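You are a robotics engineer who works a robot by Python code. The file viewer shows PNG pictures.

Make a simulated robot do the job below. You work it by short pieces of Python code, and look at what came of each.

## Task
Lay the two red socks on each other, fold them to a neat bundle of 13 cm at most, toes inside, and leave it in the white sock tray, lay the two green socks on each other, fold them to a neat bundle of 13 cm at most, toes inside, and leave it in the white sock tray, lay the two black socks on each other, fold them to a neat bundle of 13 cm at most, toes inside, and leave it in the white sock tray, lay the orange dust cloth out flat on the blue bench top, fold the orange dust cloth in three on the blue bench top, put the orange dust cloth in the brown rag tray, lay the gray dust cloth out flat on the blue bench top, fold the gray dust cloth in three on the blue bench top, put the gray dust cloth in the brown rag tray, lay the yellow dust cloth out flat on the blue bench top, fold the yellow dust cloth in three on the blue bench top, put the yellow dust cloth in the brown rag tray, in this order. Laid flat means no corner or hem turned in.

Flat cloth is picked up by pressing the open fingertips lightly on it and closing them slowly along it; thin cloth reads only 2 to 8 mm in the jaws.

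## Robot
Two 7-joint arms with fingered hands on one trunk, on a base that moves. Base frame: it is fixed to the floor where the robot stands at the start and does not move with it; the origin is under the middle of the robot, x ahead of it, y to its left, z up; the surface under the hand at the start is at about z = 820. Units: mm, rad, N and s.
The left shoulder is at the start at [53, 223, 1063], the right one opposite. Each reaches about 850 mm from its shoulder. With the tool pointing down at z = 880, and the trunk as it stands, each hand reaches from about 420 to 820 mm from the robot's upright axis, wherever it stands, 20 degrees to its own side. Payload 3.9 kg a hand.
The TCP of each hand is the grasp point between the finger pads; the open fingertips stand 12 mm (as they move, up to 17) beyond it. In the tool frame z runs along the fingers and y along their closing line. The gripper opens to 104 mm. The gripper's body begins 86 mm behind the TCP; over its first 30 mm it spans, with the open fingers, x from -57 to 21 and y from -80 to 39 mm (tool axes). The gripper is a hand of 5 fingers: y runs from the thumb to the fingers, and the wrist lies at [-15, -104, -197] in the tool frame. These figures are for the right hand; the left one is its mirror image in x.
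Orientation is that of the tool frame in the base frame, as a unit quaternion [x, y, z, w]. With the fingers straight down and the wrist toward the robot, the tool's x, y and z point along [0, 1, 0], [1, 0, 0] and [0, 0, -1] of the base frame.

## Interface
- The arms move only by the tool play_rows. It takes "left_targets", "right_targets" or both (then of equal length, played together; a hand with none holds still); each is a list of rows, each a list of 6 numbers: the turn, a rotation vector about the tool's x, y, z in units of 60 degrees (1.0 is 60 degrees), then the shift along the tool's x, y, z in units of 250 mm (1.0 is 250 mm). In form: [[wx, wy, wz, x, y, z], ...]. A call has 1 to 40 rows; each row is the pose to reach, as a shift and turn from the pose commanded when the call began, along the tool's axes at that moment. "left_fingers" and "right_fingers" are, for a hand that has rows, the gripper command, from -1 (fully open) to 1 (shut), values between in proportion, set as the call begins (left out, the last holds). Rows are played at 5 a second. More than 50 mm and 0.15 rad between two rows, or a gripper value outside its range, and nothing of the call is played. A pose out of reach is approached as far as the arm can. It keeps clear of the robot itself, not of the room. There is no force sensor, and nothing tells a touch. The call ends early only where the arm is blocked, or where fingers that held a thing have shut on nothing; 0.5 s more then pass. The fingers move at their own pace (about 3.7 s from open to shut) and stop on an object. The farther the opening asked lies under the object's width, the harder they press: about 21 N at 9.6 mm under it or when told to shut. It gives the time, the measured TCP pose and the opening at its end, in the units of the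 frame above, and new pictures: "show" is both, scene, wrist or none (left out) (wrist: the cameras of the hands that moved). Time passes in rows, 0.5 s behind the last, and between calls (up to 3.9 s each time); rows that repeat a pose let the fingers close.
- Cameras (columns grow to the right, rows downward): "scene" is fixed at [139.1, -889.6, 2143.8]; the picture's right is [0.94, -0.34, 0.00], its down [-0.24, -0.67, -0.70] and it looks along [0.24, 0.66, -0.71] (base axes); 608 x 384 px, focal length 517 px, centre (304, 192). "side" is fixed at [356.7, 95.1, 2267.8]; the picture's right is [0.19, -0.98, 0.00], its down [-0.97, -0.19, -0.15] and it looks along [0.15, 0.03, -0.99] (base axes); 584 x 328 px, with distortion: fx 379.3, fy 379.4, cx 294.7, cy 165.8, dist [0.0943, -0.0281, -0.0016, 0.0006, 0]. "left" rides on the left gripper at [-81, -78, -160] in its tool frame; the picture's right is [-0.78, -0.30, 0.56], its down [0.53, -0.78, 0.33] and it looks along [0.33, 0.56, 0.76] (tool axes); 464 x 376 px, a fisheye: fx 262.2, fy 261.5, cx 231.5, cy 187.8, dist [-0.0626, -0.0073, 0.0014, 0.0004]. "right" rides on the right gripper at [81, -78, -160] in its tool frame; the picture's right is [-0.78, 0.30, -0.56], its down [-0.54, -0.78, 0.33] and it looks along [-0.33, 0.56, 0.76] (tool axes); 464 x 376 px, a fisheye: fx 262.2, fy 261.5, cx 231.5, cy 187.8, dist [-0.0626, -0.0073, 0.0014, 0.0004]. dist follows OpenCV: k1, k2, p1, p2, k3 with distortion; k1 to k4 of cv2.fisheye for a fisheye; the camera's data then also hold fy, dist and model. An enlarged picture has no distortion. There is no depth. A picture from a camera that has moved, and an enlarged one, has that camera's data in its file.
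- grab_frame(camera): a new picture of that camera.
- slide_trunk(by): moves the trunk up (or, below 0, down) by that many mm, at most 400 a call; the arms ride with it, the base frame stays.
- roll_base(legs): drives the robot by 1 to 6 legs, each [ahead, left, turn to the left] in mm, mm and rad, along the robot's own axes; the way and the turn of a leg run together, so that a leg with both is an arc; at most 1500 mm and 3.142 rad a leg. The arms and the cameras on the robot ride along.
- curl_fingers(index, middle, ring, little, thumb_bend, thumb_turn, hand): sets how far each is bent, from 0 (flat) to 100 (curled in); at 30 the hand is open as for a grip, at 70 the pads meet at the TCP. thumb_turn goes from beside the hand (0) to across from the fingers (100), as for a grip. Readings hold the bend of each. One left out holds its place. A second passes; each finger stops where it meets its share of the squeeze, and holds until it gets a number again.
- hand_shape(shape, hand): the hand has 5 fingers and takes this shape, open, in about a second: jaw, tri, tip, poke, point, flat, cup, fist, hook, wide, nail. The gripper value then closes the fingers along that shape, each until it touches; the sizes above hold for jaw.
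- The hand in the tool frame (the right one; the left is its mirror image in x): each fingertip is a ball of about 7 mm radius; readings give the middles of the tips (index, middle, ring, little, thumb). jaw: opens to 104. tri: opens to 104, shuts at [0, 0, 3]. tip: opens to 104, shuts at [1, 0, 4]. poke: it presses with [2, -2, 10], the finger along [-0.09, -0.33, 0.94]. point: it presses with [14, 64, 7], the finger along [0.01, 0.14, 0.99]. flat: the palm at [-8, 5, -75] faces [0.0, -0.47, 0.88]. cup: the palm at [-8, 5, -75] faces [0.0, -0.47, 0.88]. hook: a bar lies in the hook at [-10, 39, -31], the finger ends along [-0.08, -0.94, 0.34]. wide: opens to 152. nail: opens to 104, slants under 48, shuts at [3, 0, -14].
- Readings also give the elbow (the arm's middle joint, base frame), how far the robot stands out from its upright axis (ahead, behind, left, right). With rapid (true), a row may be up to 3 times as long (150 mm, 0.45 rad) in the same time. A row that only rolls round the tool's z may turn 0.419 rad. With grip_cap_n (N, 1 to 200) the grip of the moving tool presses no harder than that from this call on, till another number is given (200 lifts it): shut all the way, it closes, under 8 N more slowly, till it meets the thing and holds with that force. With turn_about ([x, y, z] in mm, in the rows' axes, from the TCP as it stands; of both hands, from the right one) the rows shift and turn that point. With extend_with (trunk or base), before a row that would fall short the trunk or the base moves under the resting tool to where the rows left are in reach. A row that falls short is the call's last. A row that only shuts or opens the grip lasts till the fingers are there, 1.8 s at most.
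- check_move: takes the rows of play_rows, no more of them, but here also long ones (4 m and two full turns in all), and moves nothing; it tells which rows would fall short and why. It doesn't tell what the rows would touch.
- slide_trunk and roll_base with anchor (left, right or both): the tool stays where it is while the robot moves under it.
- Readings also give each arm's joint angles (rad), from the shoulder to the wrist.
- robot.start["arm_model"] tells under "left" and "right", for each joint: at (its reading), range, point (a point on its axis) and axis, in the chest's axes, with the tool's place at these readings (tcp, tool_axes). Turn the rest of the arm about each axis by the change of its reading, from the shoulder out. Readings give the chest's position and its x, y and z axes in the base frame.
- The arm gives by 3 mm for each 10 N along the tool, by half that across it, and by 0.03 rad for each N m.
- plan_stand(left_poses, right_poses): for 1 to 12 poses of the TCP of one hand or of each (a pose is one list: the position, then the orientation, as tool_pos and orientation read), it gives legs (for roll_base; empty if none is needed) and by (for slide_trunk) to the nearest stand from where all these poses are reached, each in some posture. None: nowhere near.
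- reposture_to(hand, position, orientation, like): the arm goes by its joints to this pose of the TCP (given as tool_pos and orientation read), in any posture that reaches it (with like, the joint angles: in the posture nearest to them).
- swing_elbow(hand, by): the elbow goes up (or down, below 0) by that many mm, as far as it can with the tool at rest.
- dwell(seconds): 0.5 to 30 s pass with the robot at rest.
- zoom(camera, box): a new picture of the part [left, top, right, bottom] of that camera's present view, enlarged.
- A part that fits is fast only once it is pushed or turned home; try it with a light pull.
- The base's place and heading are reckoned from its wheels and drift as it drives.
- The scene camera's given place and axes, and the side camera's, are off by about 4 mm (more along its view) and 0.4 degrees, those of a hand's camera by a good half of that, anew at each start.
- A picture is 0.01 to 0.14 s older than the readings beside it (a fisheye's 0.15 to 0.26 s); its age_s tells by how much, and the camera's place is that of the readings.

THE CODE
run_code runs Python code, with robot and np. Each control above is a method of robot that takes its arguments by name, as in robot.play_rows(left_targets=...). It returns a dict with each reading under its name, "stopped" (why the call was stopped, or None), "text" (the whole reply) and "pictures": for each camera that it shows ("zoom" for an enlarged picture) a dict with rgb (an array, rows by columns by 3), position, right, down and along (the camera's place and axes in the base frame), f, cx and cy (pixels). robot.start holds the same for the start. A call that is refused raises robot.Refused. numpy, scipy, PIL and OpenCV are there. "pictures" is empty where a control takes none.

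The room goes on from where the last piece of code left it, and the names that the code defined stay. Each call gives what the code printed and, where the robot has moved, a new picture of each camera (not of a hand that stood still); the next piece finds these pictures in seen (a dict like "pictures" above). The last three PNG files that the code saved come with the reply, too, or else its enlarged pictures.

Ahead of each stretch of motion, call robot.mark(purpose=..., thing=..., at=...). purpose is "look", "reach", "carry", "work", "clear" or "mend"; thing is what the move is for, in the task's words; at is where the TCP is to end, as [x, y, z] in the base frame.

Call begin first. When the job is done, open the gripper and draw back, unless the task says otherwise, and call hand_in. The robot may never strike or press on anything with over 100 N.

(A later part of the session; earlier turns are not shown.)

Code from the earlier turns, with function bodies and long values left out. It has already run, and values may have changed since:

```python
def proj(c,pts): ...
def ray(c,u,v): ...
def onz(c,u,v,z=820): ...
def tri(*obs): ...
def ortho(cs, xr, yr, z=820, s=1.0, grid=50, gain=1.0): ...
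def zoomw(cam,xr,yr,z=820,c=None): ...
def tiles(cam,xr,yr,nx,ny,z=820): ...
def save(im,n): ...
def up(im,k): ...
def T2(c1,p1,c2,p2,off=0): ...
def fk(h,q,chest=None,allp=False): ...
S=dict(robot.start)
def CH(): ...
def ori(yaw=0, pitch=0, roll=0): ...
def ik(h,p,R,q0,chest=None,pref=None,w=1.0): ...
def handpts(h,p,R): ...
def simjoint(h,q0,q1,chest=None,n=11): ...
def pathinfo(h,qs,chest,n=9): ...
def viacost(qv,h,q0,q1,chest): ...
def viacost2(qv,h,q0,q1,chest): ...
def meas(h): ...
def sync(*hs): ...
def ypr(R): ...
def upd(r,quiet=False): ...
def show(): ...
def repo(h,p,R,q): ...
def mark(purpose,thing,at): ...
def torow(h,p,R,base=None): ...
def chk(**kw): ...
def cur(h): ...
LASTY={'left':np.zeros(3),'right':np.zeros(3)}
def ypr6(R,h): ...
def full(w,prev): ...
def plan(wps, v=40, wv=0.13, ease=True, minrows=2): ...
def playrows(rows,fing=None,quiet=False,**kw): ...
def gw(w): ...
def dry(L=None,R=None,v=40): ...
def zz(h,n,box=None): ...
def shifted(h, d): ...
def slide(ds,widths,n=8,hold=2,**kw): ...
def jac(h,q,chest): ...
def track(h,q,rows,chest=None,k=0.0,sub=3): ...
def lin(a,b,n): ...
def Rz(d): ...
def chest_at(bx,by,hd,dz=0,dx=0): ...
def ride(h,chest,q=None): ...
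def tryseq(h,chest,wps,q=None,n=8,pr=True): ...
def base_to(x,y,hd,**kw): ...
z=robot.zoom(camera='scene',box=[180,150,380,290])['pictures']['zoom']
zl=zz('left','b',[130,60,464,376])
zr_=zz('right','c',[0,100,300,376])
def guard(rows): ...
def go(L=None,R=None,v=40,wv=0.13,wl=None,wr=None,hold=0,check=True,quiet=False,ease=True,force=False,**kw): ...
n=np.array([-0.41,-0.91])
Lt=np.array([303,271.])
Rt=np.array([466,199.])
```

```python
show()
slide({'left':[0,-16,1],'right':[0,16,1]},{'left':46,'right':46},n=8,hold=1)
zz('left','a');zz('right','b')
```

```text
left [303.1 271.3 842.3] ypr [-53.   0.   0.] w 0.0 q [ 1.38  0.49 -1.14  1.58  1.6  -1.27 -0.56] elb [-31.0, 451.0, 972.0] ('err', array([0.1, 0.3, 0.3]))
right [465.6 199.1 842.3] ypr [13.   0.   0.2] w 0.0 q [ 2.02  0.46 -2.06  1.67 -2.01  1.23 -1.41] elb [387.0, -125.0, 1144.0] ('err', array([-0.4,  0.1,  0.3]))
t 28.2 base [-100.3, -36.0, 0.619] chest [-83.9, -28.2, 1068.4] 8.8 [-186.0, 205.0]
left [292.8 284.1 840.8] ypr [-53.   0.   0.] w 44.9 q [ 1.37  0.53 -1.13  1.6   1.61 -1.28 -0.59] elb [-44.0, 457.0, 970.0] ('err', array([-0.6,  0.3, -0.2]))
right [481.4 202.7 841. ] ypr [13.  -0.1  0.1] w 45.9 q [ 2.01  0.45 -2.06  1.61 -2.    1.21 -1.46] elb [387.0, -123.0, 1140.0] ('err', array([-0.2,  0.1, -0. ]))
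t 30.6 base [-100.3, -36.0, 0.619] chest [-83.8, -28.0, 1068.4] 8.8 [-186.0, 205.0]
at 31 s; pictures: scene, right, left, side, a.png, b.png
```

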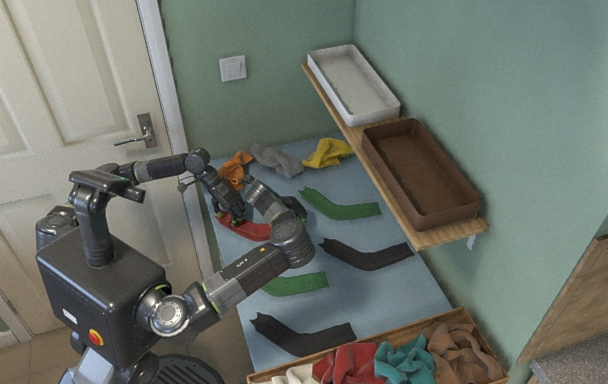

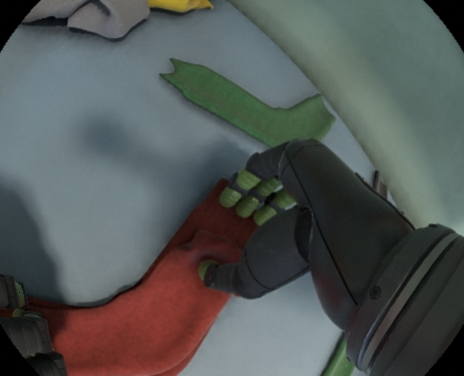

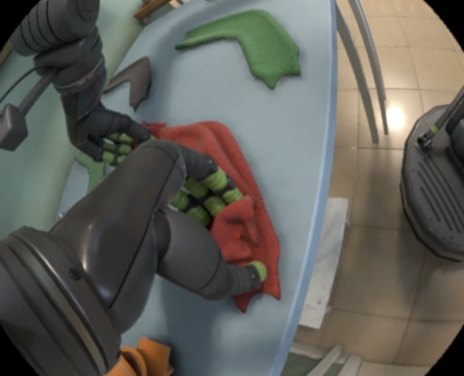

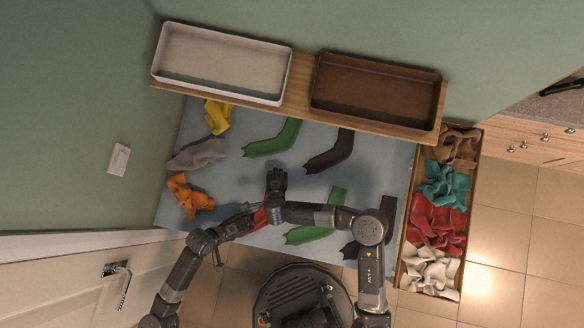

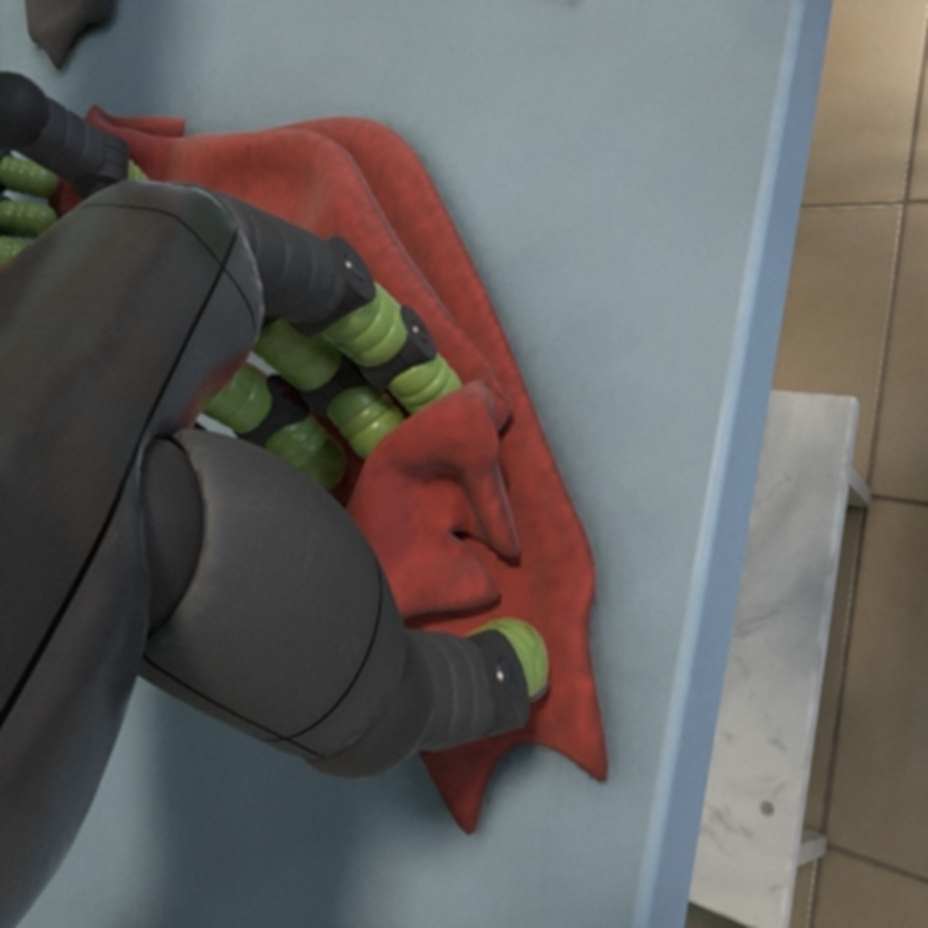

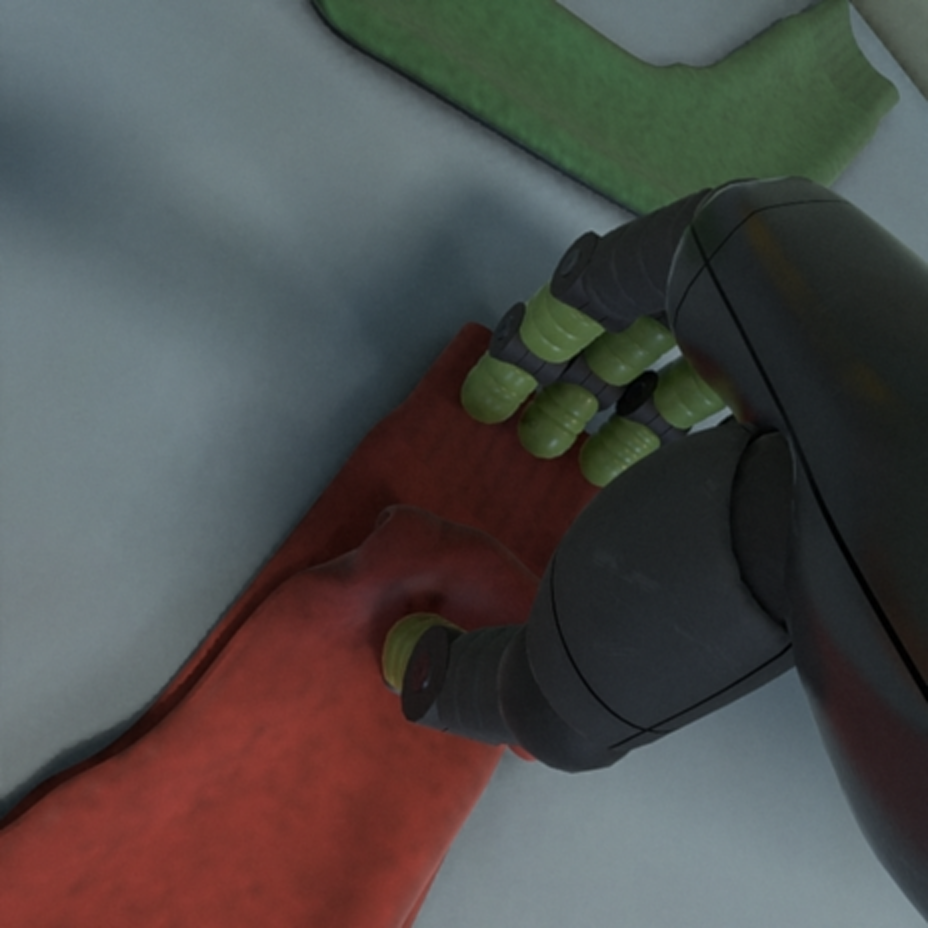

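```python
mark('clear','red socks',[490,170,930])
go(L=[[293,284,870],[280,310,920]],R=[[481,202,870],[510,150,930]],v=[15,25])
save(up(robot.zoom(camera='side',box=[215,160,315,250])['pictures']['zoom']['rgb'],2),'c')
zz('left','a',[140,90,380,330]);zz('right','b',[20,150,260,376])
```

```text
left [279.8 310.1 920. ] ypr [-53.   0.   0.] w 44.9 q [ 1.49  0.57 -1.07  1.58  1.73 -1.4  -0.58] elb [-49.0, 468.0, 1012.0] ('err', array([-0.2,  0.1,  0. ]))
right [509.5 150.1 930.7] ypr [13.   0.   0.2] w 45.9 q [ 2.17  0.63 -2.01  1.67 -1.88  1.26 -1.66] elb [382.0, -188.0, 1180.0] ('err', array([-0.5,  0.1,  0.7]))
t 32.6 base [-100.3, -36.0, 0.619] chest [-84.9, -28.9, 1071.5] 8.6 [-186.0, 205.0]
at 33 s; pictures: scene, right, left, side, c.png, a.png, b.png
```

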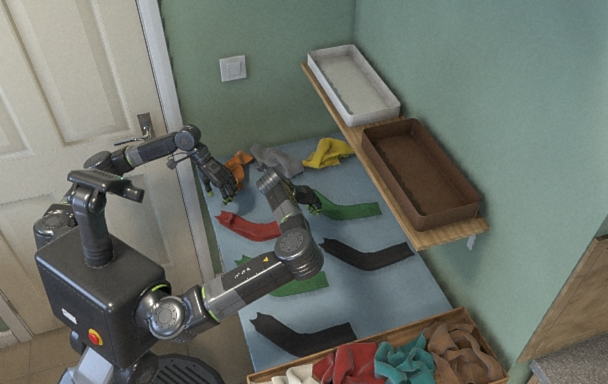

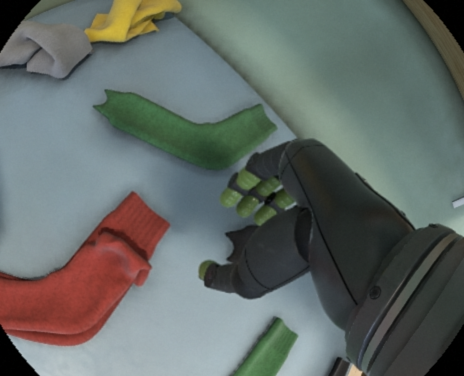

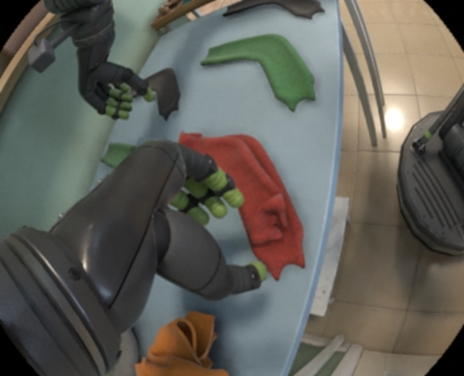

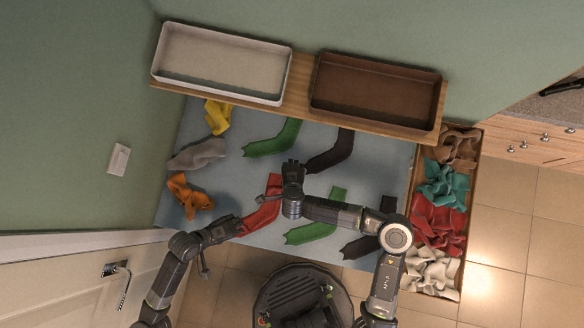

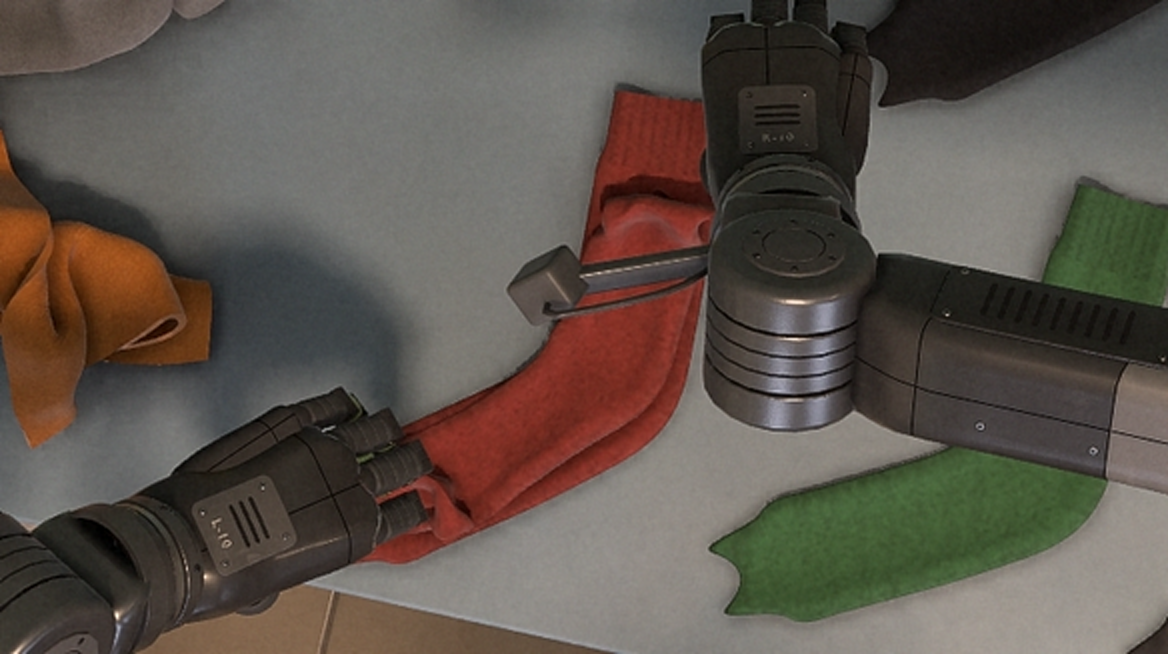

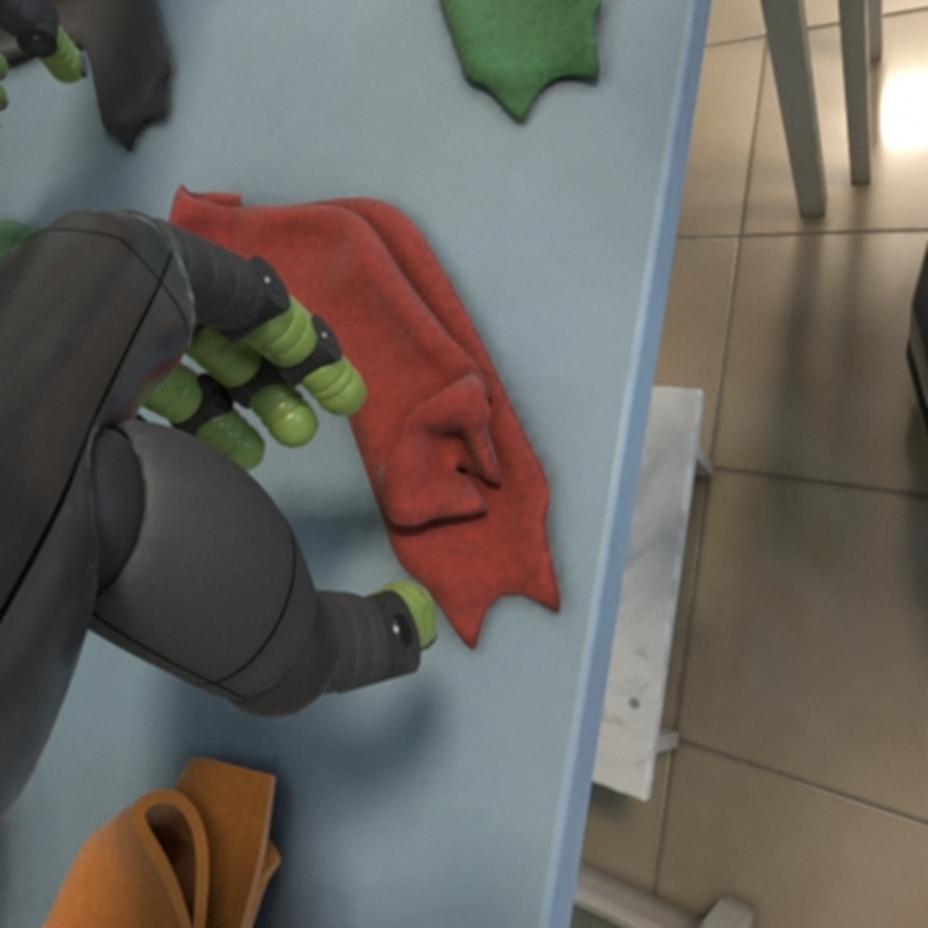

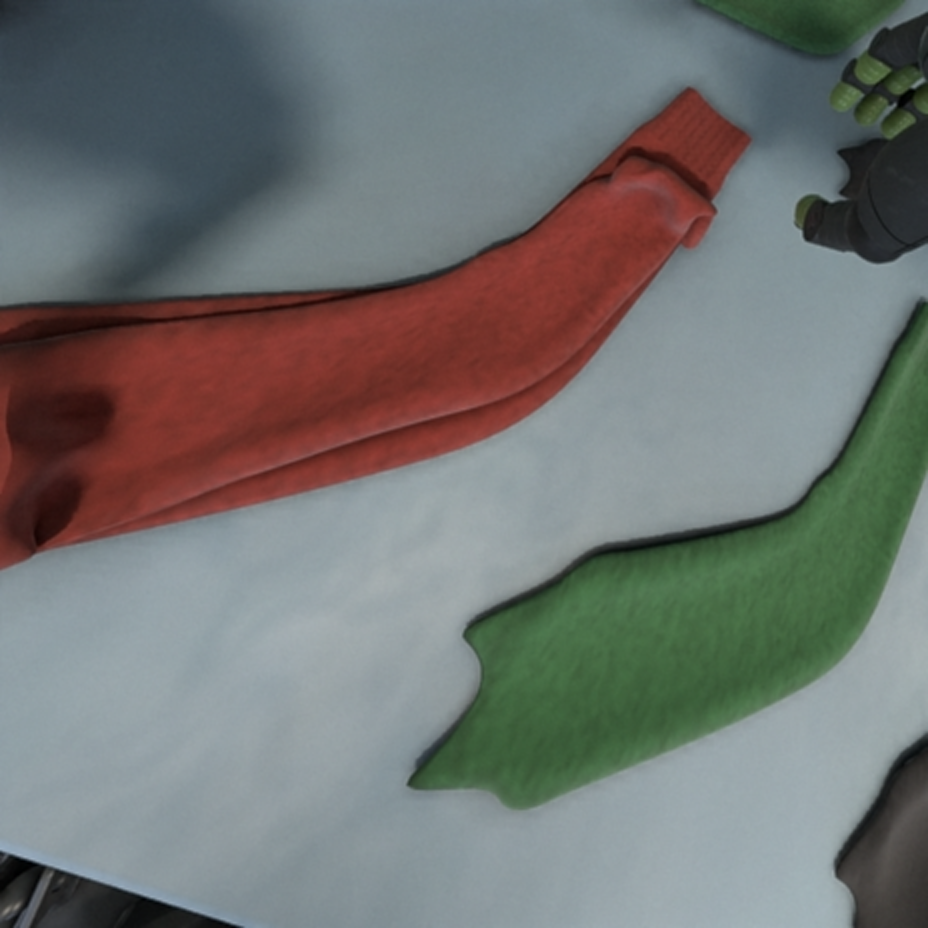

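```python
zc=zz('right','a',[80,180,180,300]); zt=zz('left','b',[225,170,325,290])
zs=robot.zoom(camera='scene',box=[208,190,300,250])['pictures']['zoom']
A=ortho([zc],(400,560),(120,270),z=835,s=4,grid=20,gain=1.3); B=ortho([zt],(230,390),(210,360),z=835,s=4,grid=20,gain=1.3)
save(np.vstack([np.hstack([A,B]),up(zs['rgb'],2)[:,:1200]]),'c')
```

```text
at 33 s; pictures: a.png, b.png, c.png
```

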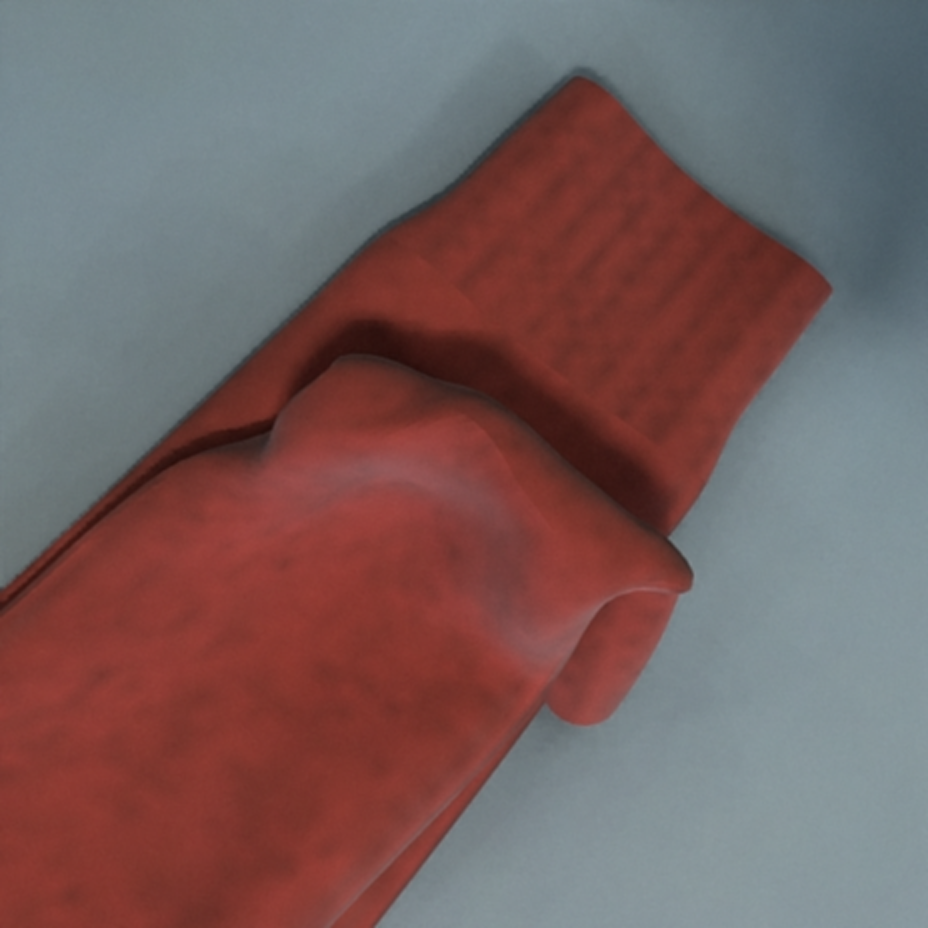

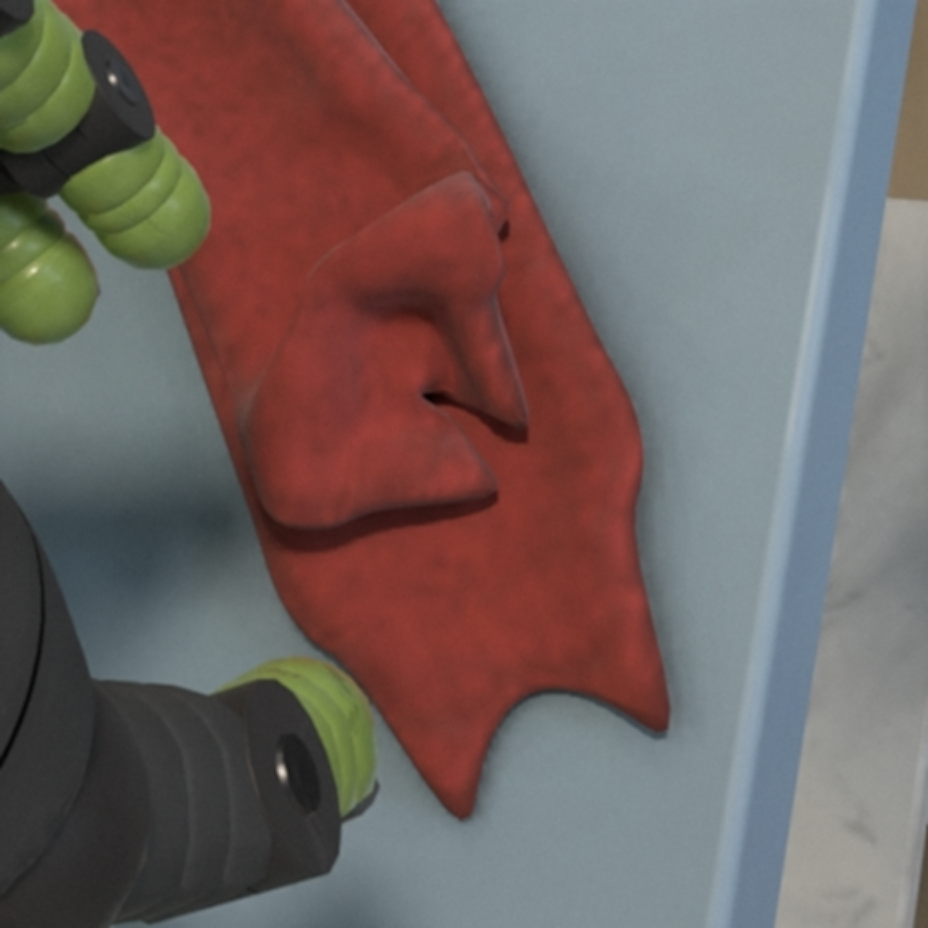

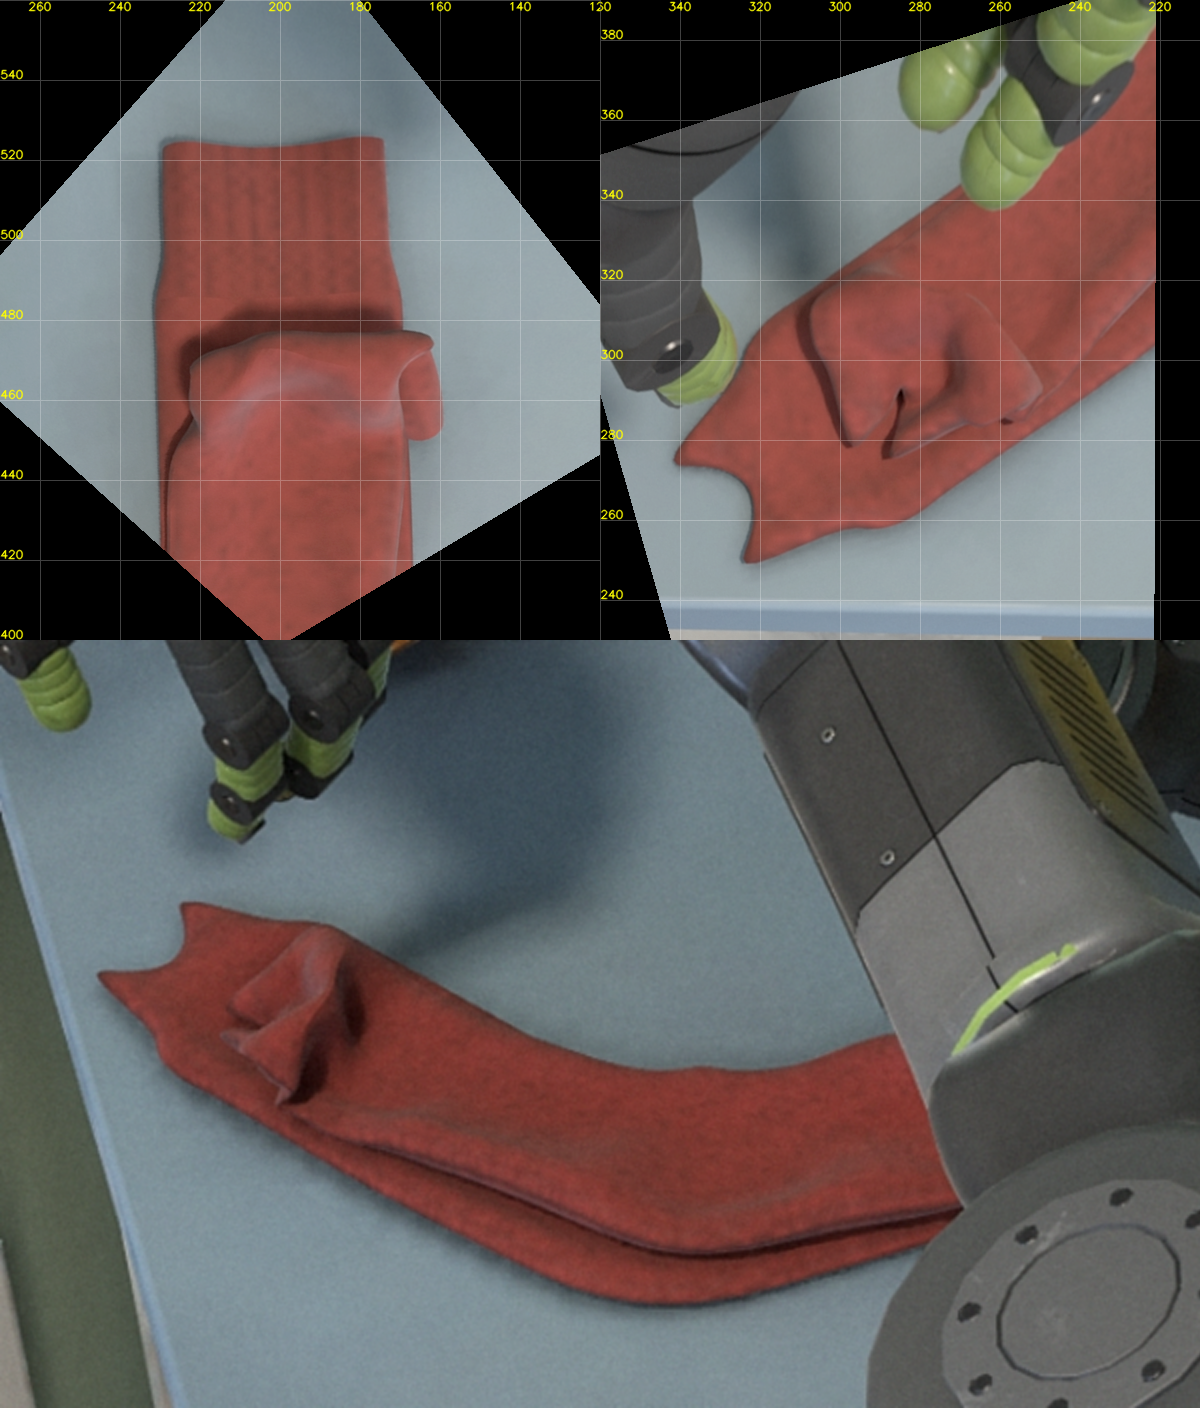

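```python
zl=zz('left','a',[150,100,250,180]); zsd=robot.zoom(camera='side',box=[255,170,305,205])['pictures']['zoom']; save(up(zsd['rgb'],2),'b')
print('toe tips',T2(zt,(527,433),zs,(222,1036-640)),T2(zt,(497,490),zs,(231,1000-640)),'ridge',T2(zt,(464,174),zs,(308,1040-640)),T2(zt,(275,520),zs,(315,926-640)))
print('lower tips',T2(zt,(665,733),zs,(98,974-640)),T2(zt,(463,818),zs,(183,904-640)))
```

```text
toe tips (array([279. , 287.6, 829. ]), [0.9, 0.9]) (array([282.8, 297. , 830.3]), [2.3, 2.3]) ridge (array([292.1, 255.8, 850.5]), [6.6, 6.6]) (array([310.9, 307.7, 839.7]), [0.4, 0.4])
lower tips (array([253.7, 324.4, 824.6]), [0.8, 0.8]) (array([281. , 342.7, 823. ]), [1.0, 1.0])
at 33 s; pictures: a.png, b.png
```

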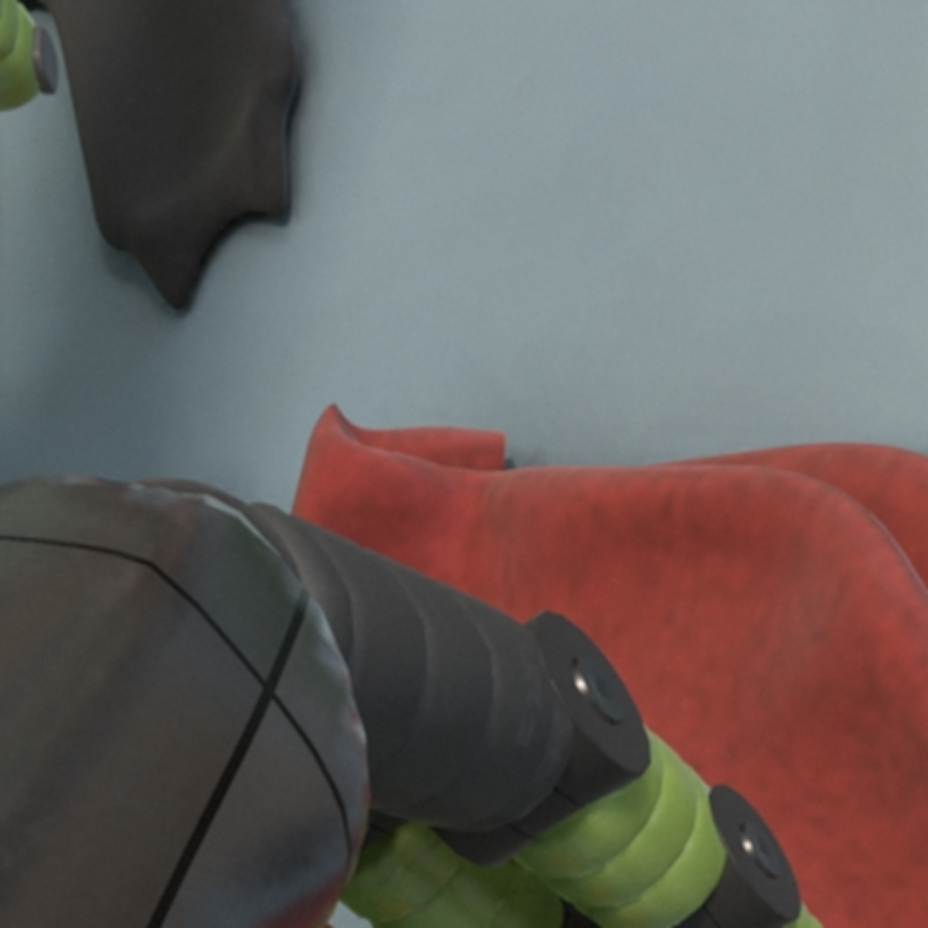

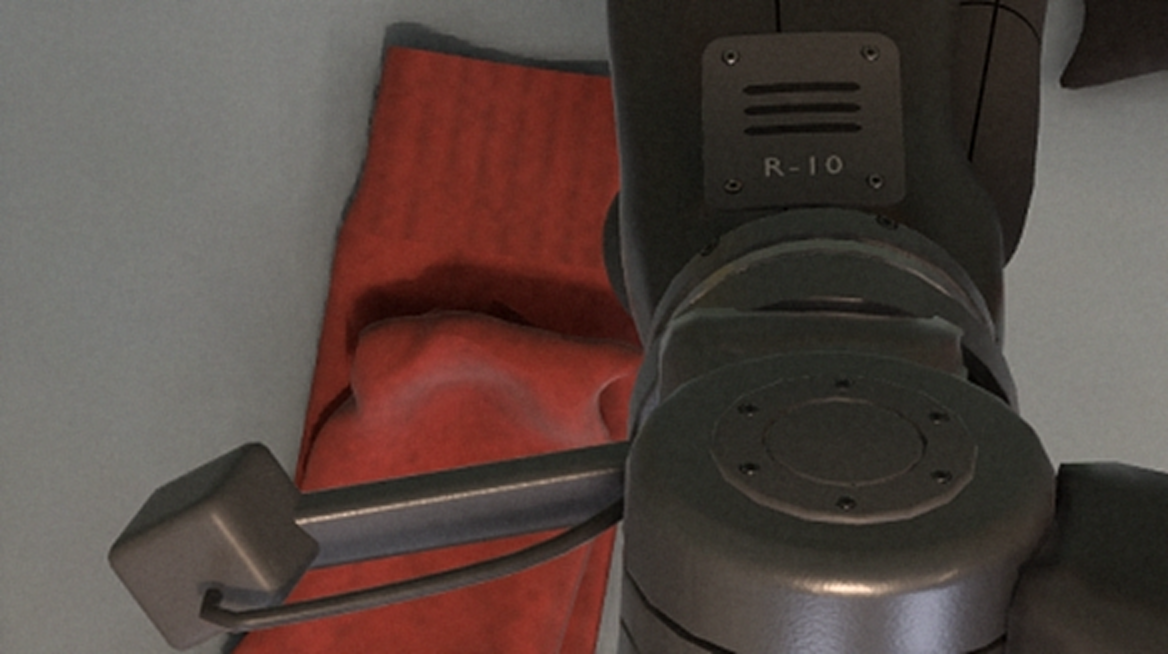

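```python
print('fold corner',T2(zc,(692,580),zl,(333,406)),'tail corner',T2(zc,(600,720),zl,(503,433)))
print('ridge left',T2(zc,(340,357),zsd,(360,335)),'lower cuff L',T2(zc,(580,78),zsd,(388,47)))
print(onz(zt,432/2,397/2,833),onz(zt,390/2,370/2,836))
```

```text
fold corner (array([471.2, 162.5, 848.1]), [2.4, 2.4]) tail corner (array([453.7, 155.8, 823.6]), [2.1, 2.1])
ridge left (array([473.7, 223.1, 808. ]), [0.5, 0.5]) lower cuff L (array([532.9, 229.3, 812.3]), [0.7, 0.7])
[292.12512799 284.68356969 833.        ] [298.33142118 281.98426107 836.        ]
at 33 s; pictures: none, as the robot has not moved
```

```python
mark('mend','red socks',[311,260,835])
go(L=[[309,263,872,-53,3,0],[311,260,835]],R=[[471,192,880,6,0,0],[468,198,846]],wl=36,wr=32,v=[25,12])
slide({'left':[0,-20,0],'right':[0,0,0]},{'left':76,'right':0},n=7,hold=1)
zz('left','a');zz('right','b')
```

```text
left [310.8 260.  836. ] ypr [-53.1   3.    0.2] w 36.3 q [ 1.36  0.48 -1.15  1.58  1.61 -1.21 -0.58] elb [-31.0, 449.0, 965.0] ('err', array([-0.2,  0. ,  1. ]))
right [467.1 197.8 846.8] ypr [ 6.  -0.2  0. ] w 32.0 q [ 2.04  0.42 -2.08  1.64 -1.96  1.29 -1.31] elb [382.0, -113.0, 1151.0] ('err', array([-0.9, -0.2,  0.8]))
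t 34.4 base [-100.3, -36.0, 0.619] chest [-83.8, -28.0, 1068.4] 8.8 [-186.0, 205.0]
left [298.6 275.9 835.5] ypr [-53.1   2.8   0.1] w 54.5 q [ 1.35  0.52 -1.13  1.6   1.63 -1.23 -0.61] elb [-45.0, 456.0, 964.0] ('err', array([-0.4, -0.1,  1.5]))
right [467.9 198.4 846.3] ypr [ 6.  -0.2  0. ] w 0.0 q [ 2.04  0.42 -2.08  1.63 -1.96  1.29 -1.32] elb [382.0, -113.0, 1150.0] ('err', array([-0.1,  0.4,  0.3]))
t 37.3 base [-100.3, -36.0, 0.619] chest [-84.2, -28.2, 1068.4] 8.8 [-186.0, 205.0]
at 37 s; pictures: scene, right, left, side, a.png, b.png
```

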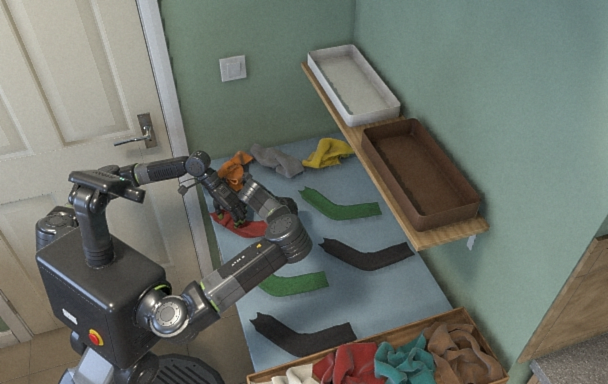

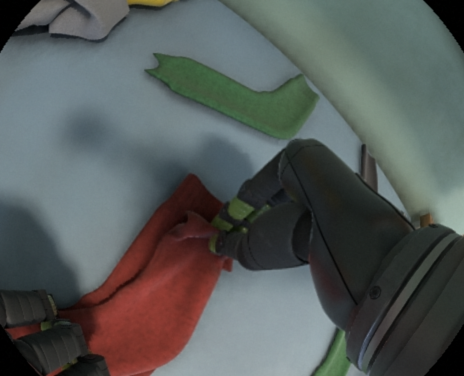

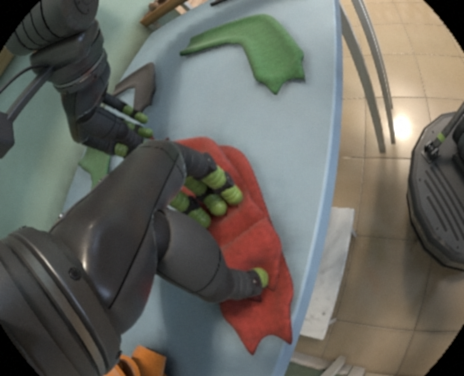

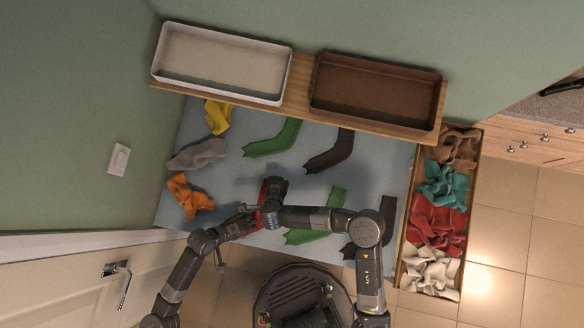

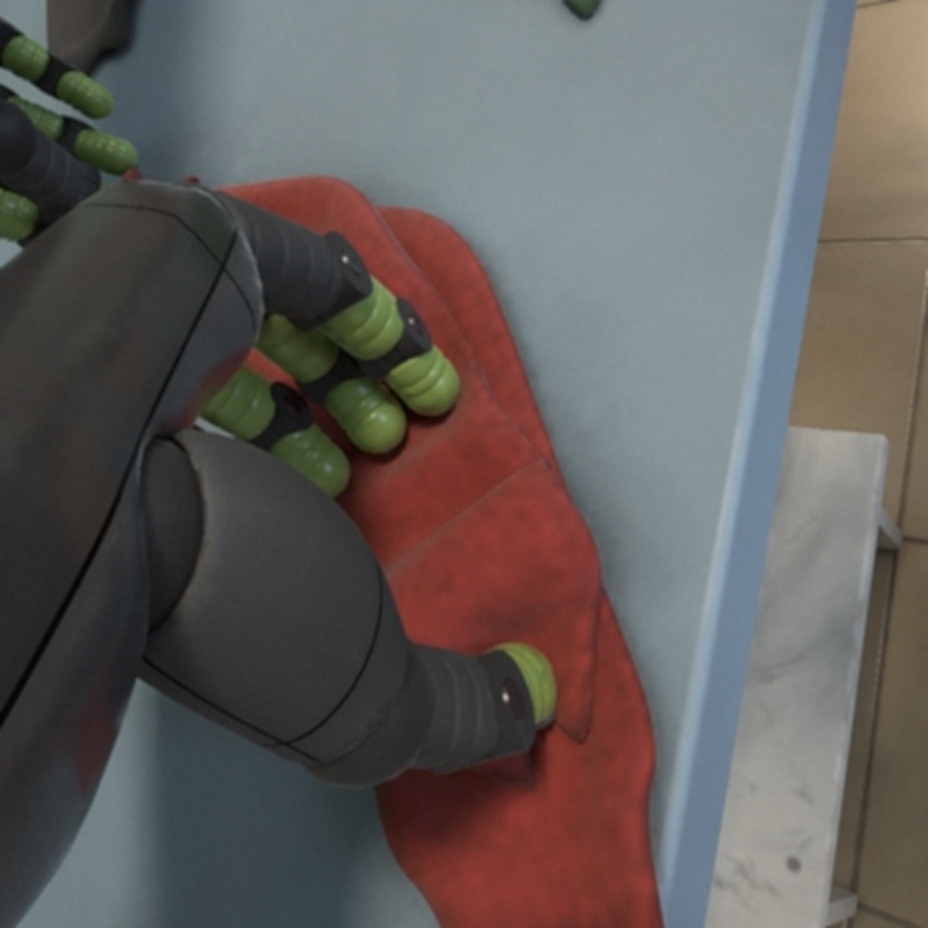

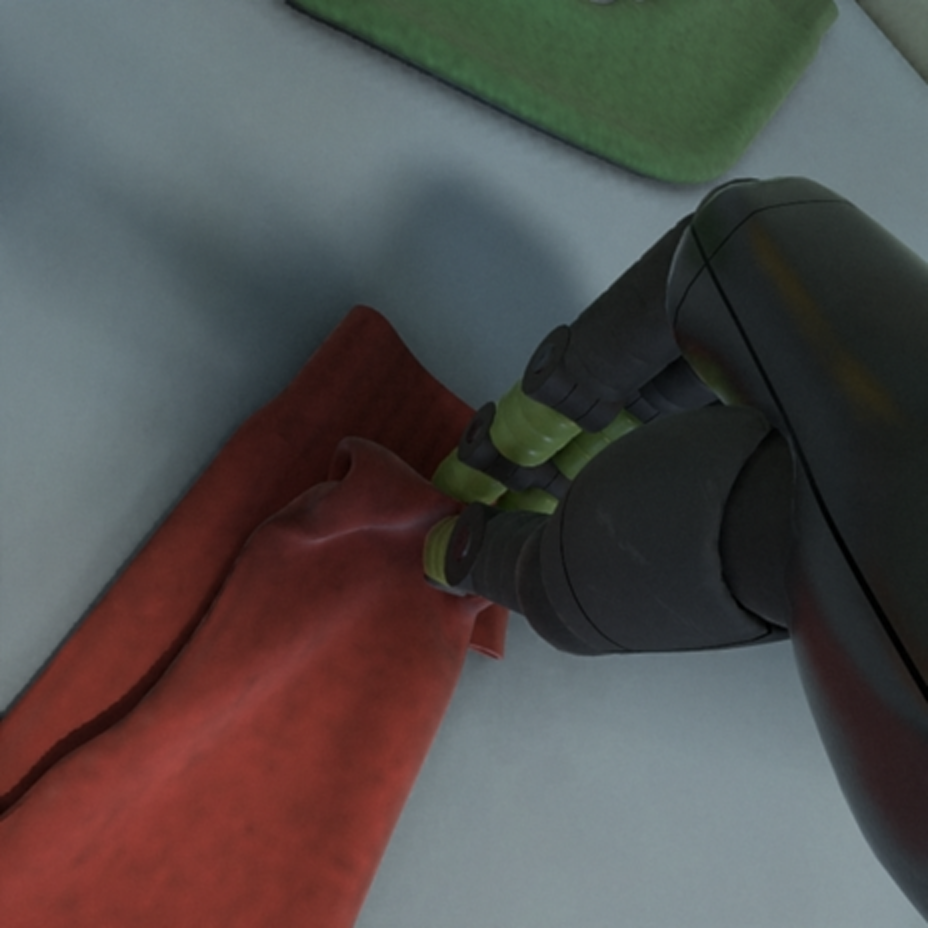

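```python
go(L=[[299,276,865,-53,0,0],[285,310,915]],R=[[462,198,870,6,10,0],[448,200,895,6,30,0]],wl=54,v=[12,18])
save(up(robot.zoom(camera='side',box=[215,160,315,250])['pictures']['zoom']['rgb'],2),'c')
zz('left','a',[140,90,380,376]);zz('right','b',[60,150,300,376])
```

```text
left [284.6 310.5 915.2] ypr [-53.2   0.1  -0.1] w 54.5 q [ 1.51  0.56 -1.09  1.56  1.74 -1.4  -0.59] elb [-45.0, 468.0, 1011.0] ('err', array([-0.4,  0.5,  0.2]))
right [447.8 200.9 895.4] ypr [ 6. 30. -0.] w 0.0 q [ 2.13  0.26 -2.2   1.9  -2.34  1.63 -0.89] elb [359.0, -71.0, 1179.0] ('err', array([-0.2,  0.9,  0.4]))
t 39.6 base [-100.3, -36.0, 0.619] chest [-84.0, -27.6, 1067.9] 8.9 [-186.0, 205.0]
at 40 s; pictures: scene, right, left, side, c.png, a.png, b.png
```

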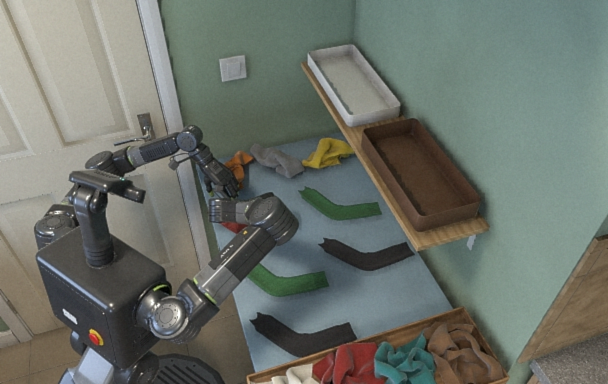

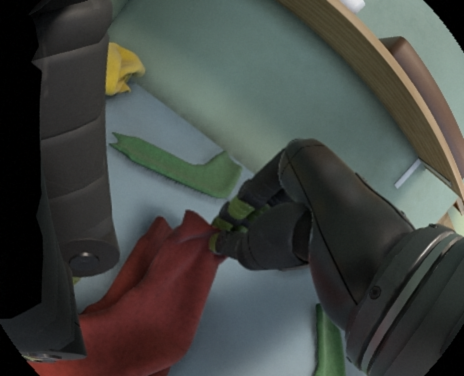

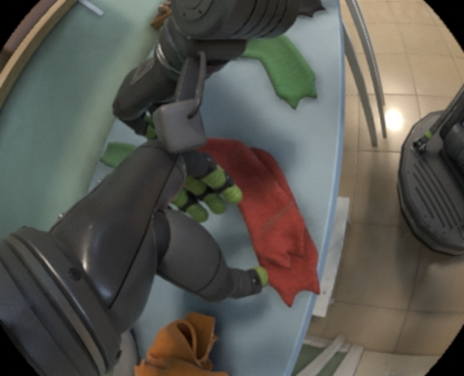

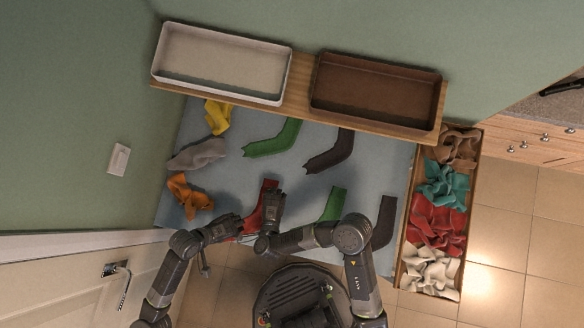

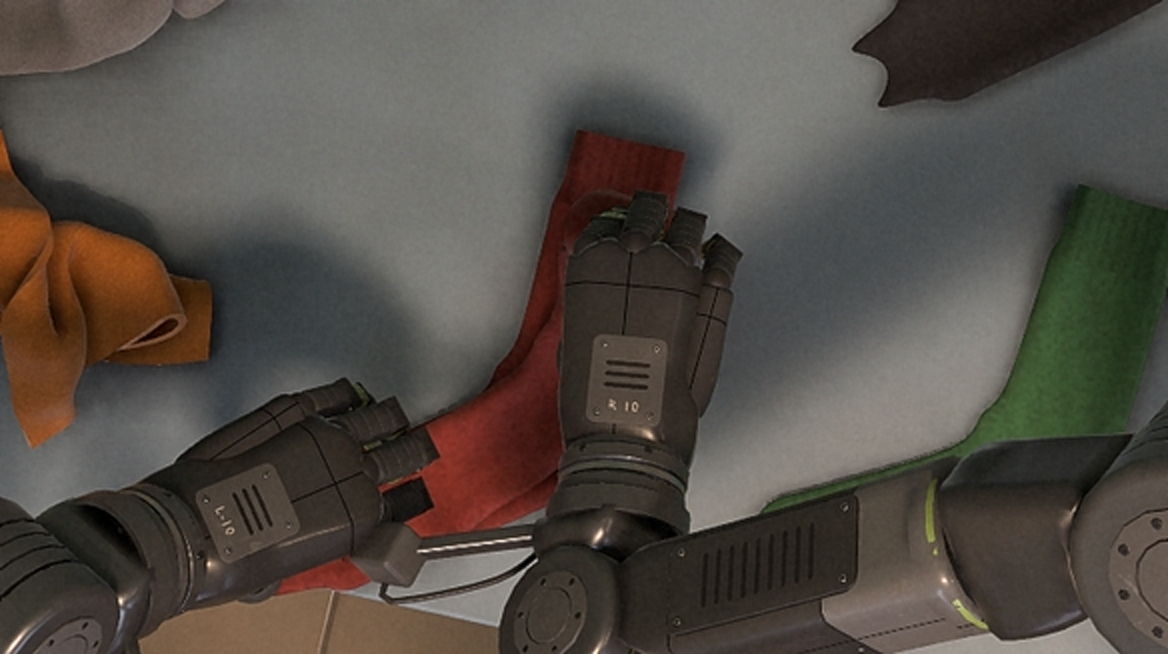

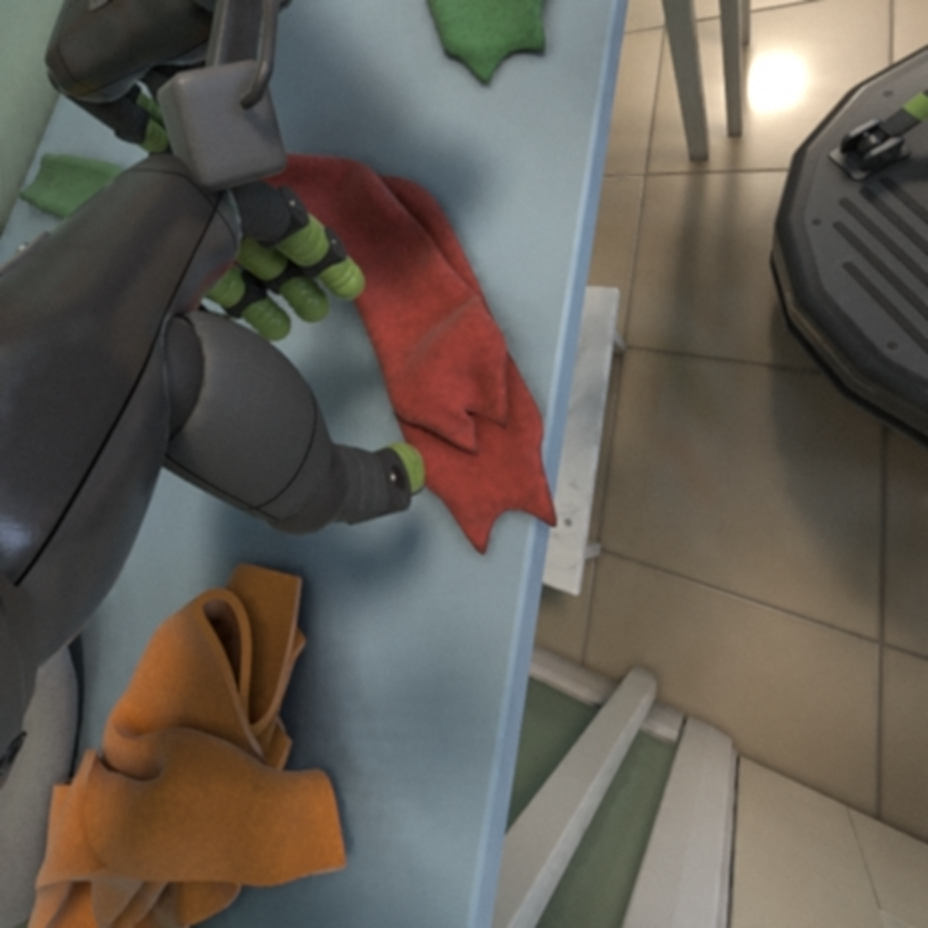

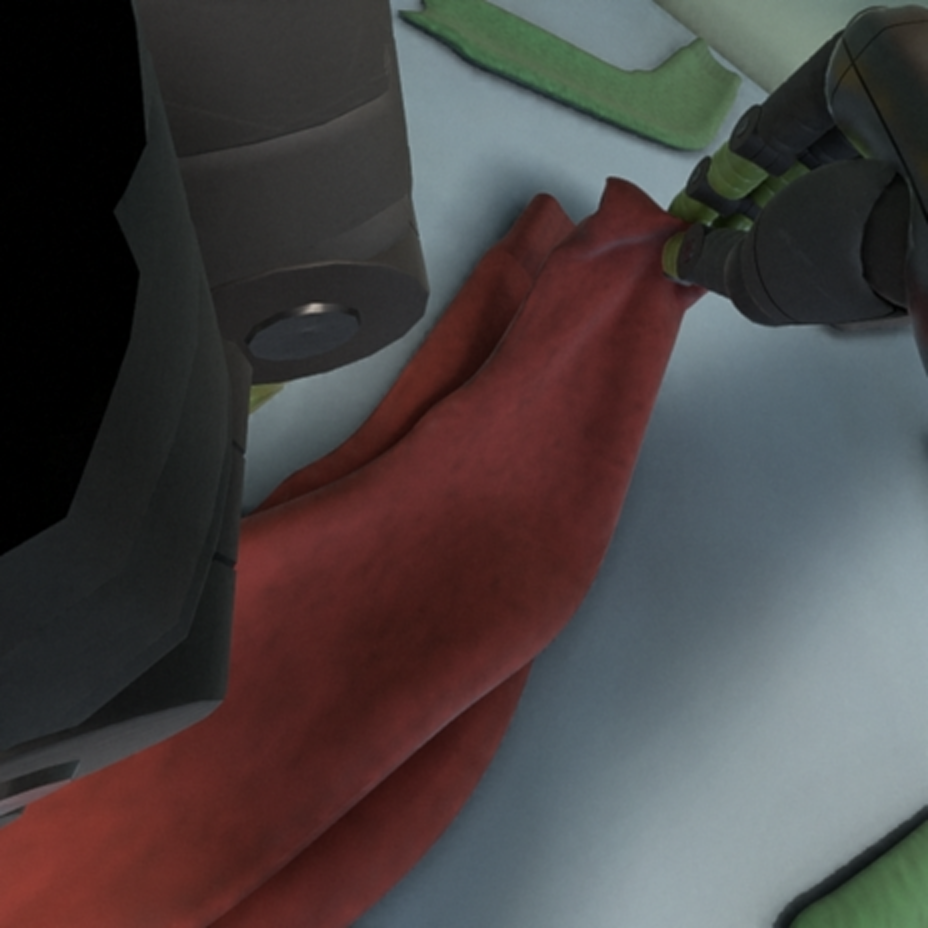

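```python
zt=zz('left','a',[235,190,335,310]); 
zs=robot.zoom(camera='scene',box=[208,195,268,240])['pictures']['zoom']
B=ortho([robot.grab_frame(camera='left')['pictures']['left'],zt],(215,435),(150,380),z=830,s=3,grid=20,gain=1.3)
Ts3=tiles('side',(230,560),(130,380),2,1)
C=ortho(Ts3,(320,540),(130,300),z=824,s=3,grid=20,gain=1.3)
save(np.hstack([B,C]),'c'); save(up(zs['rgb'],2),'b')
```

```text
at 40 s; pictures: a.png, c.png, b.png
```

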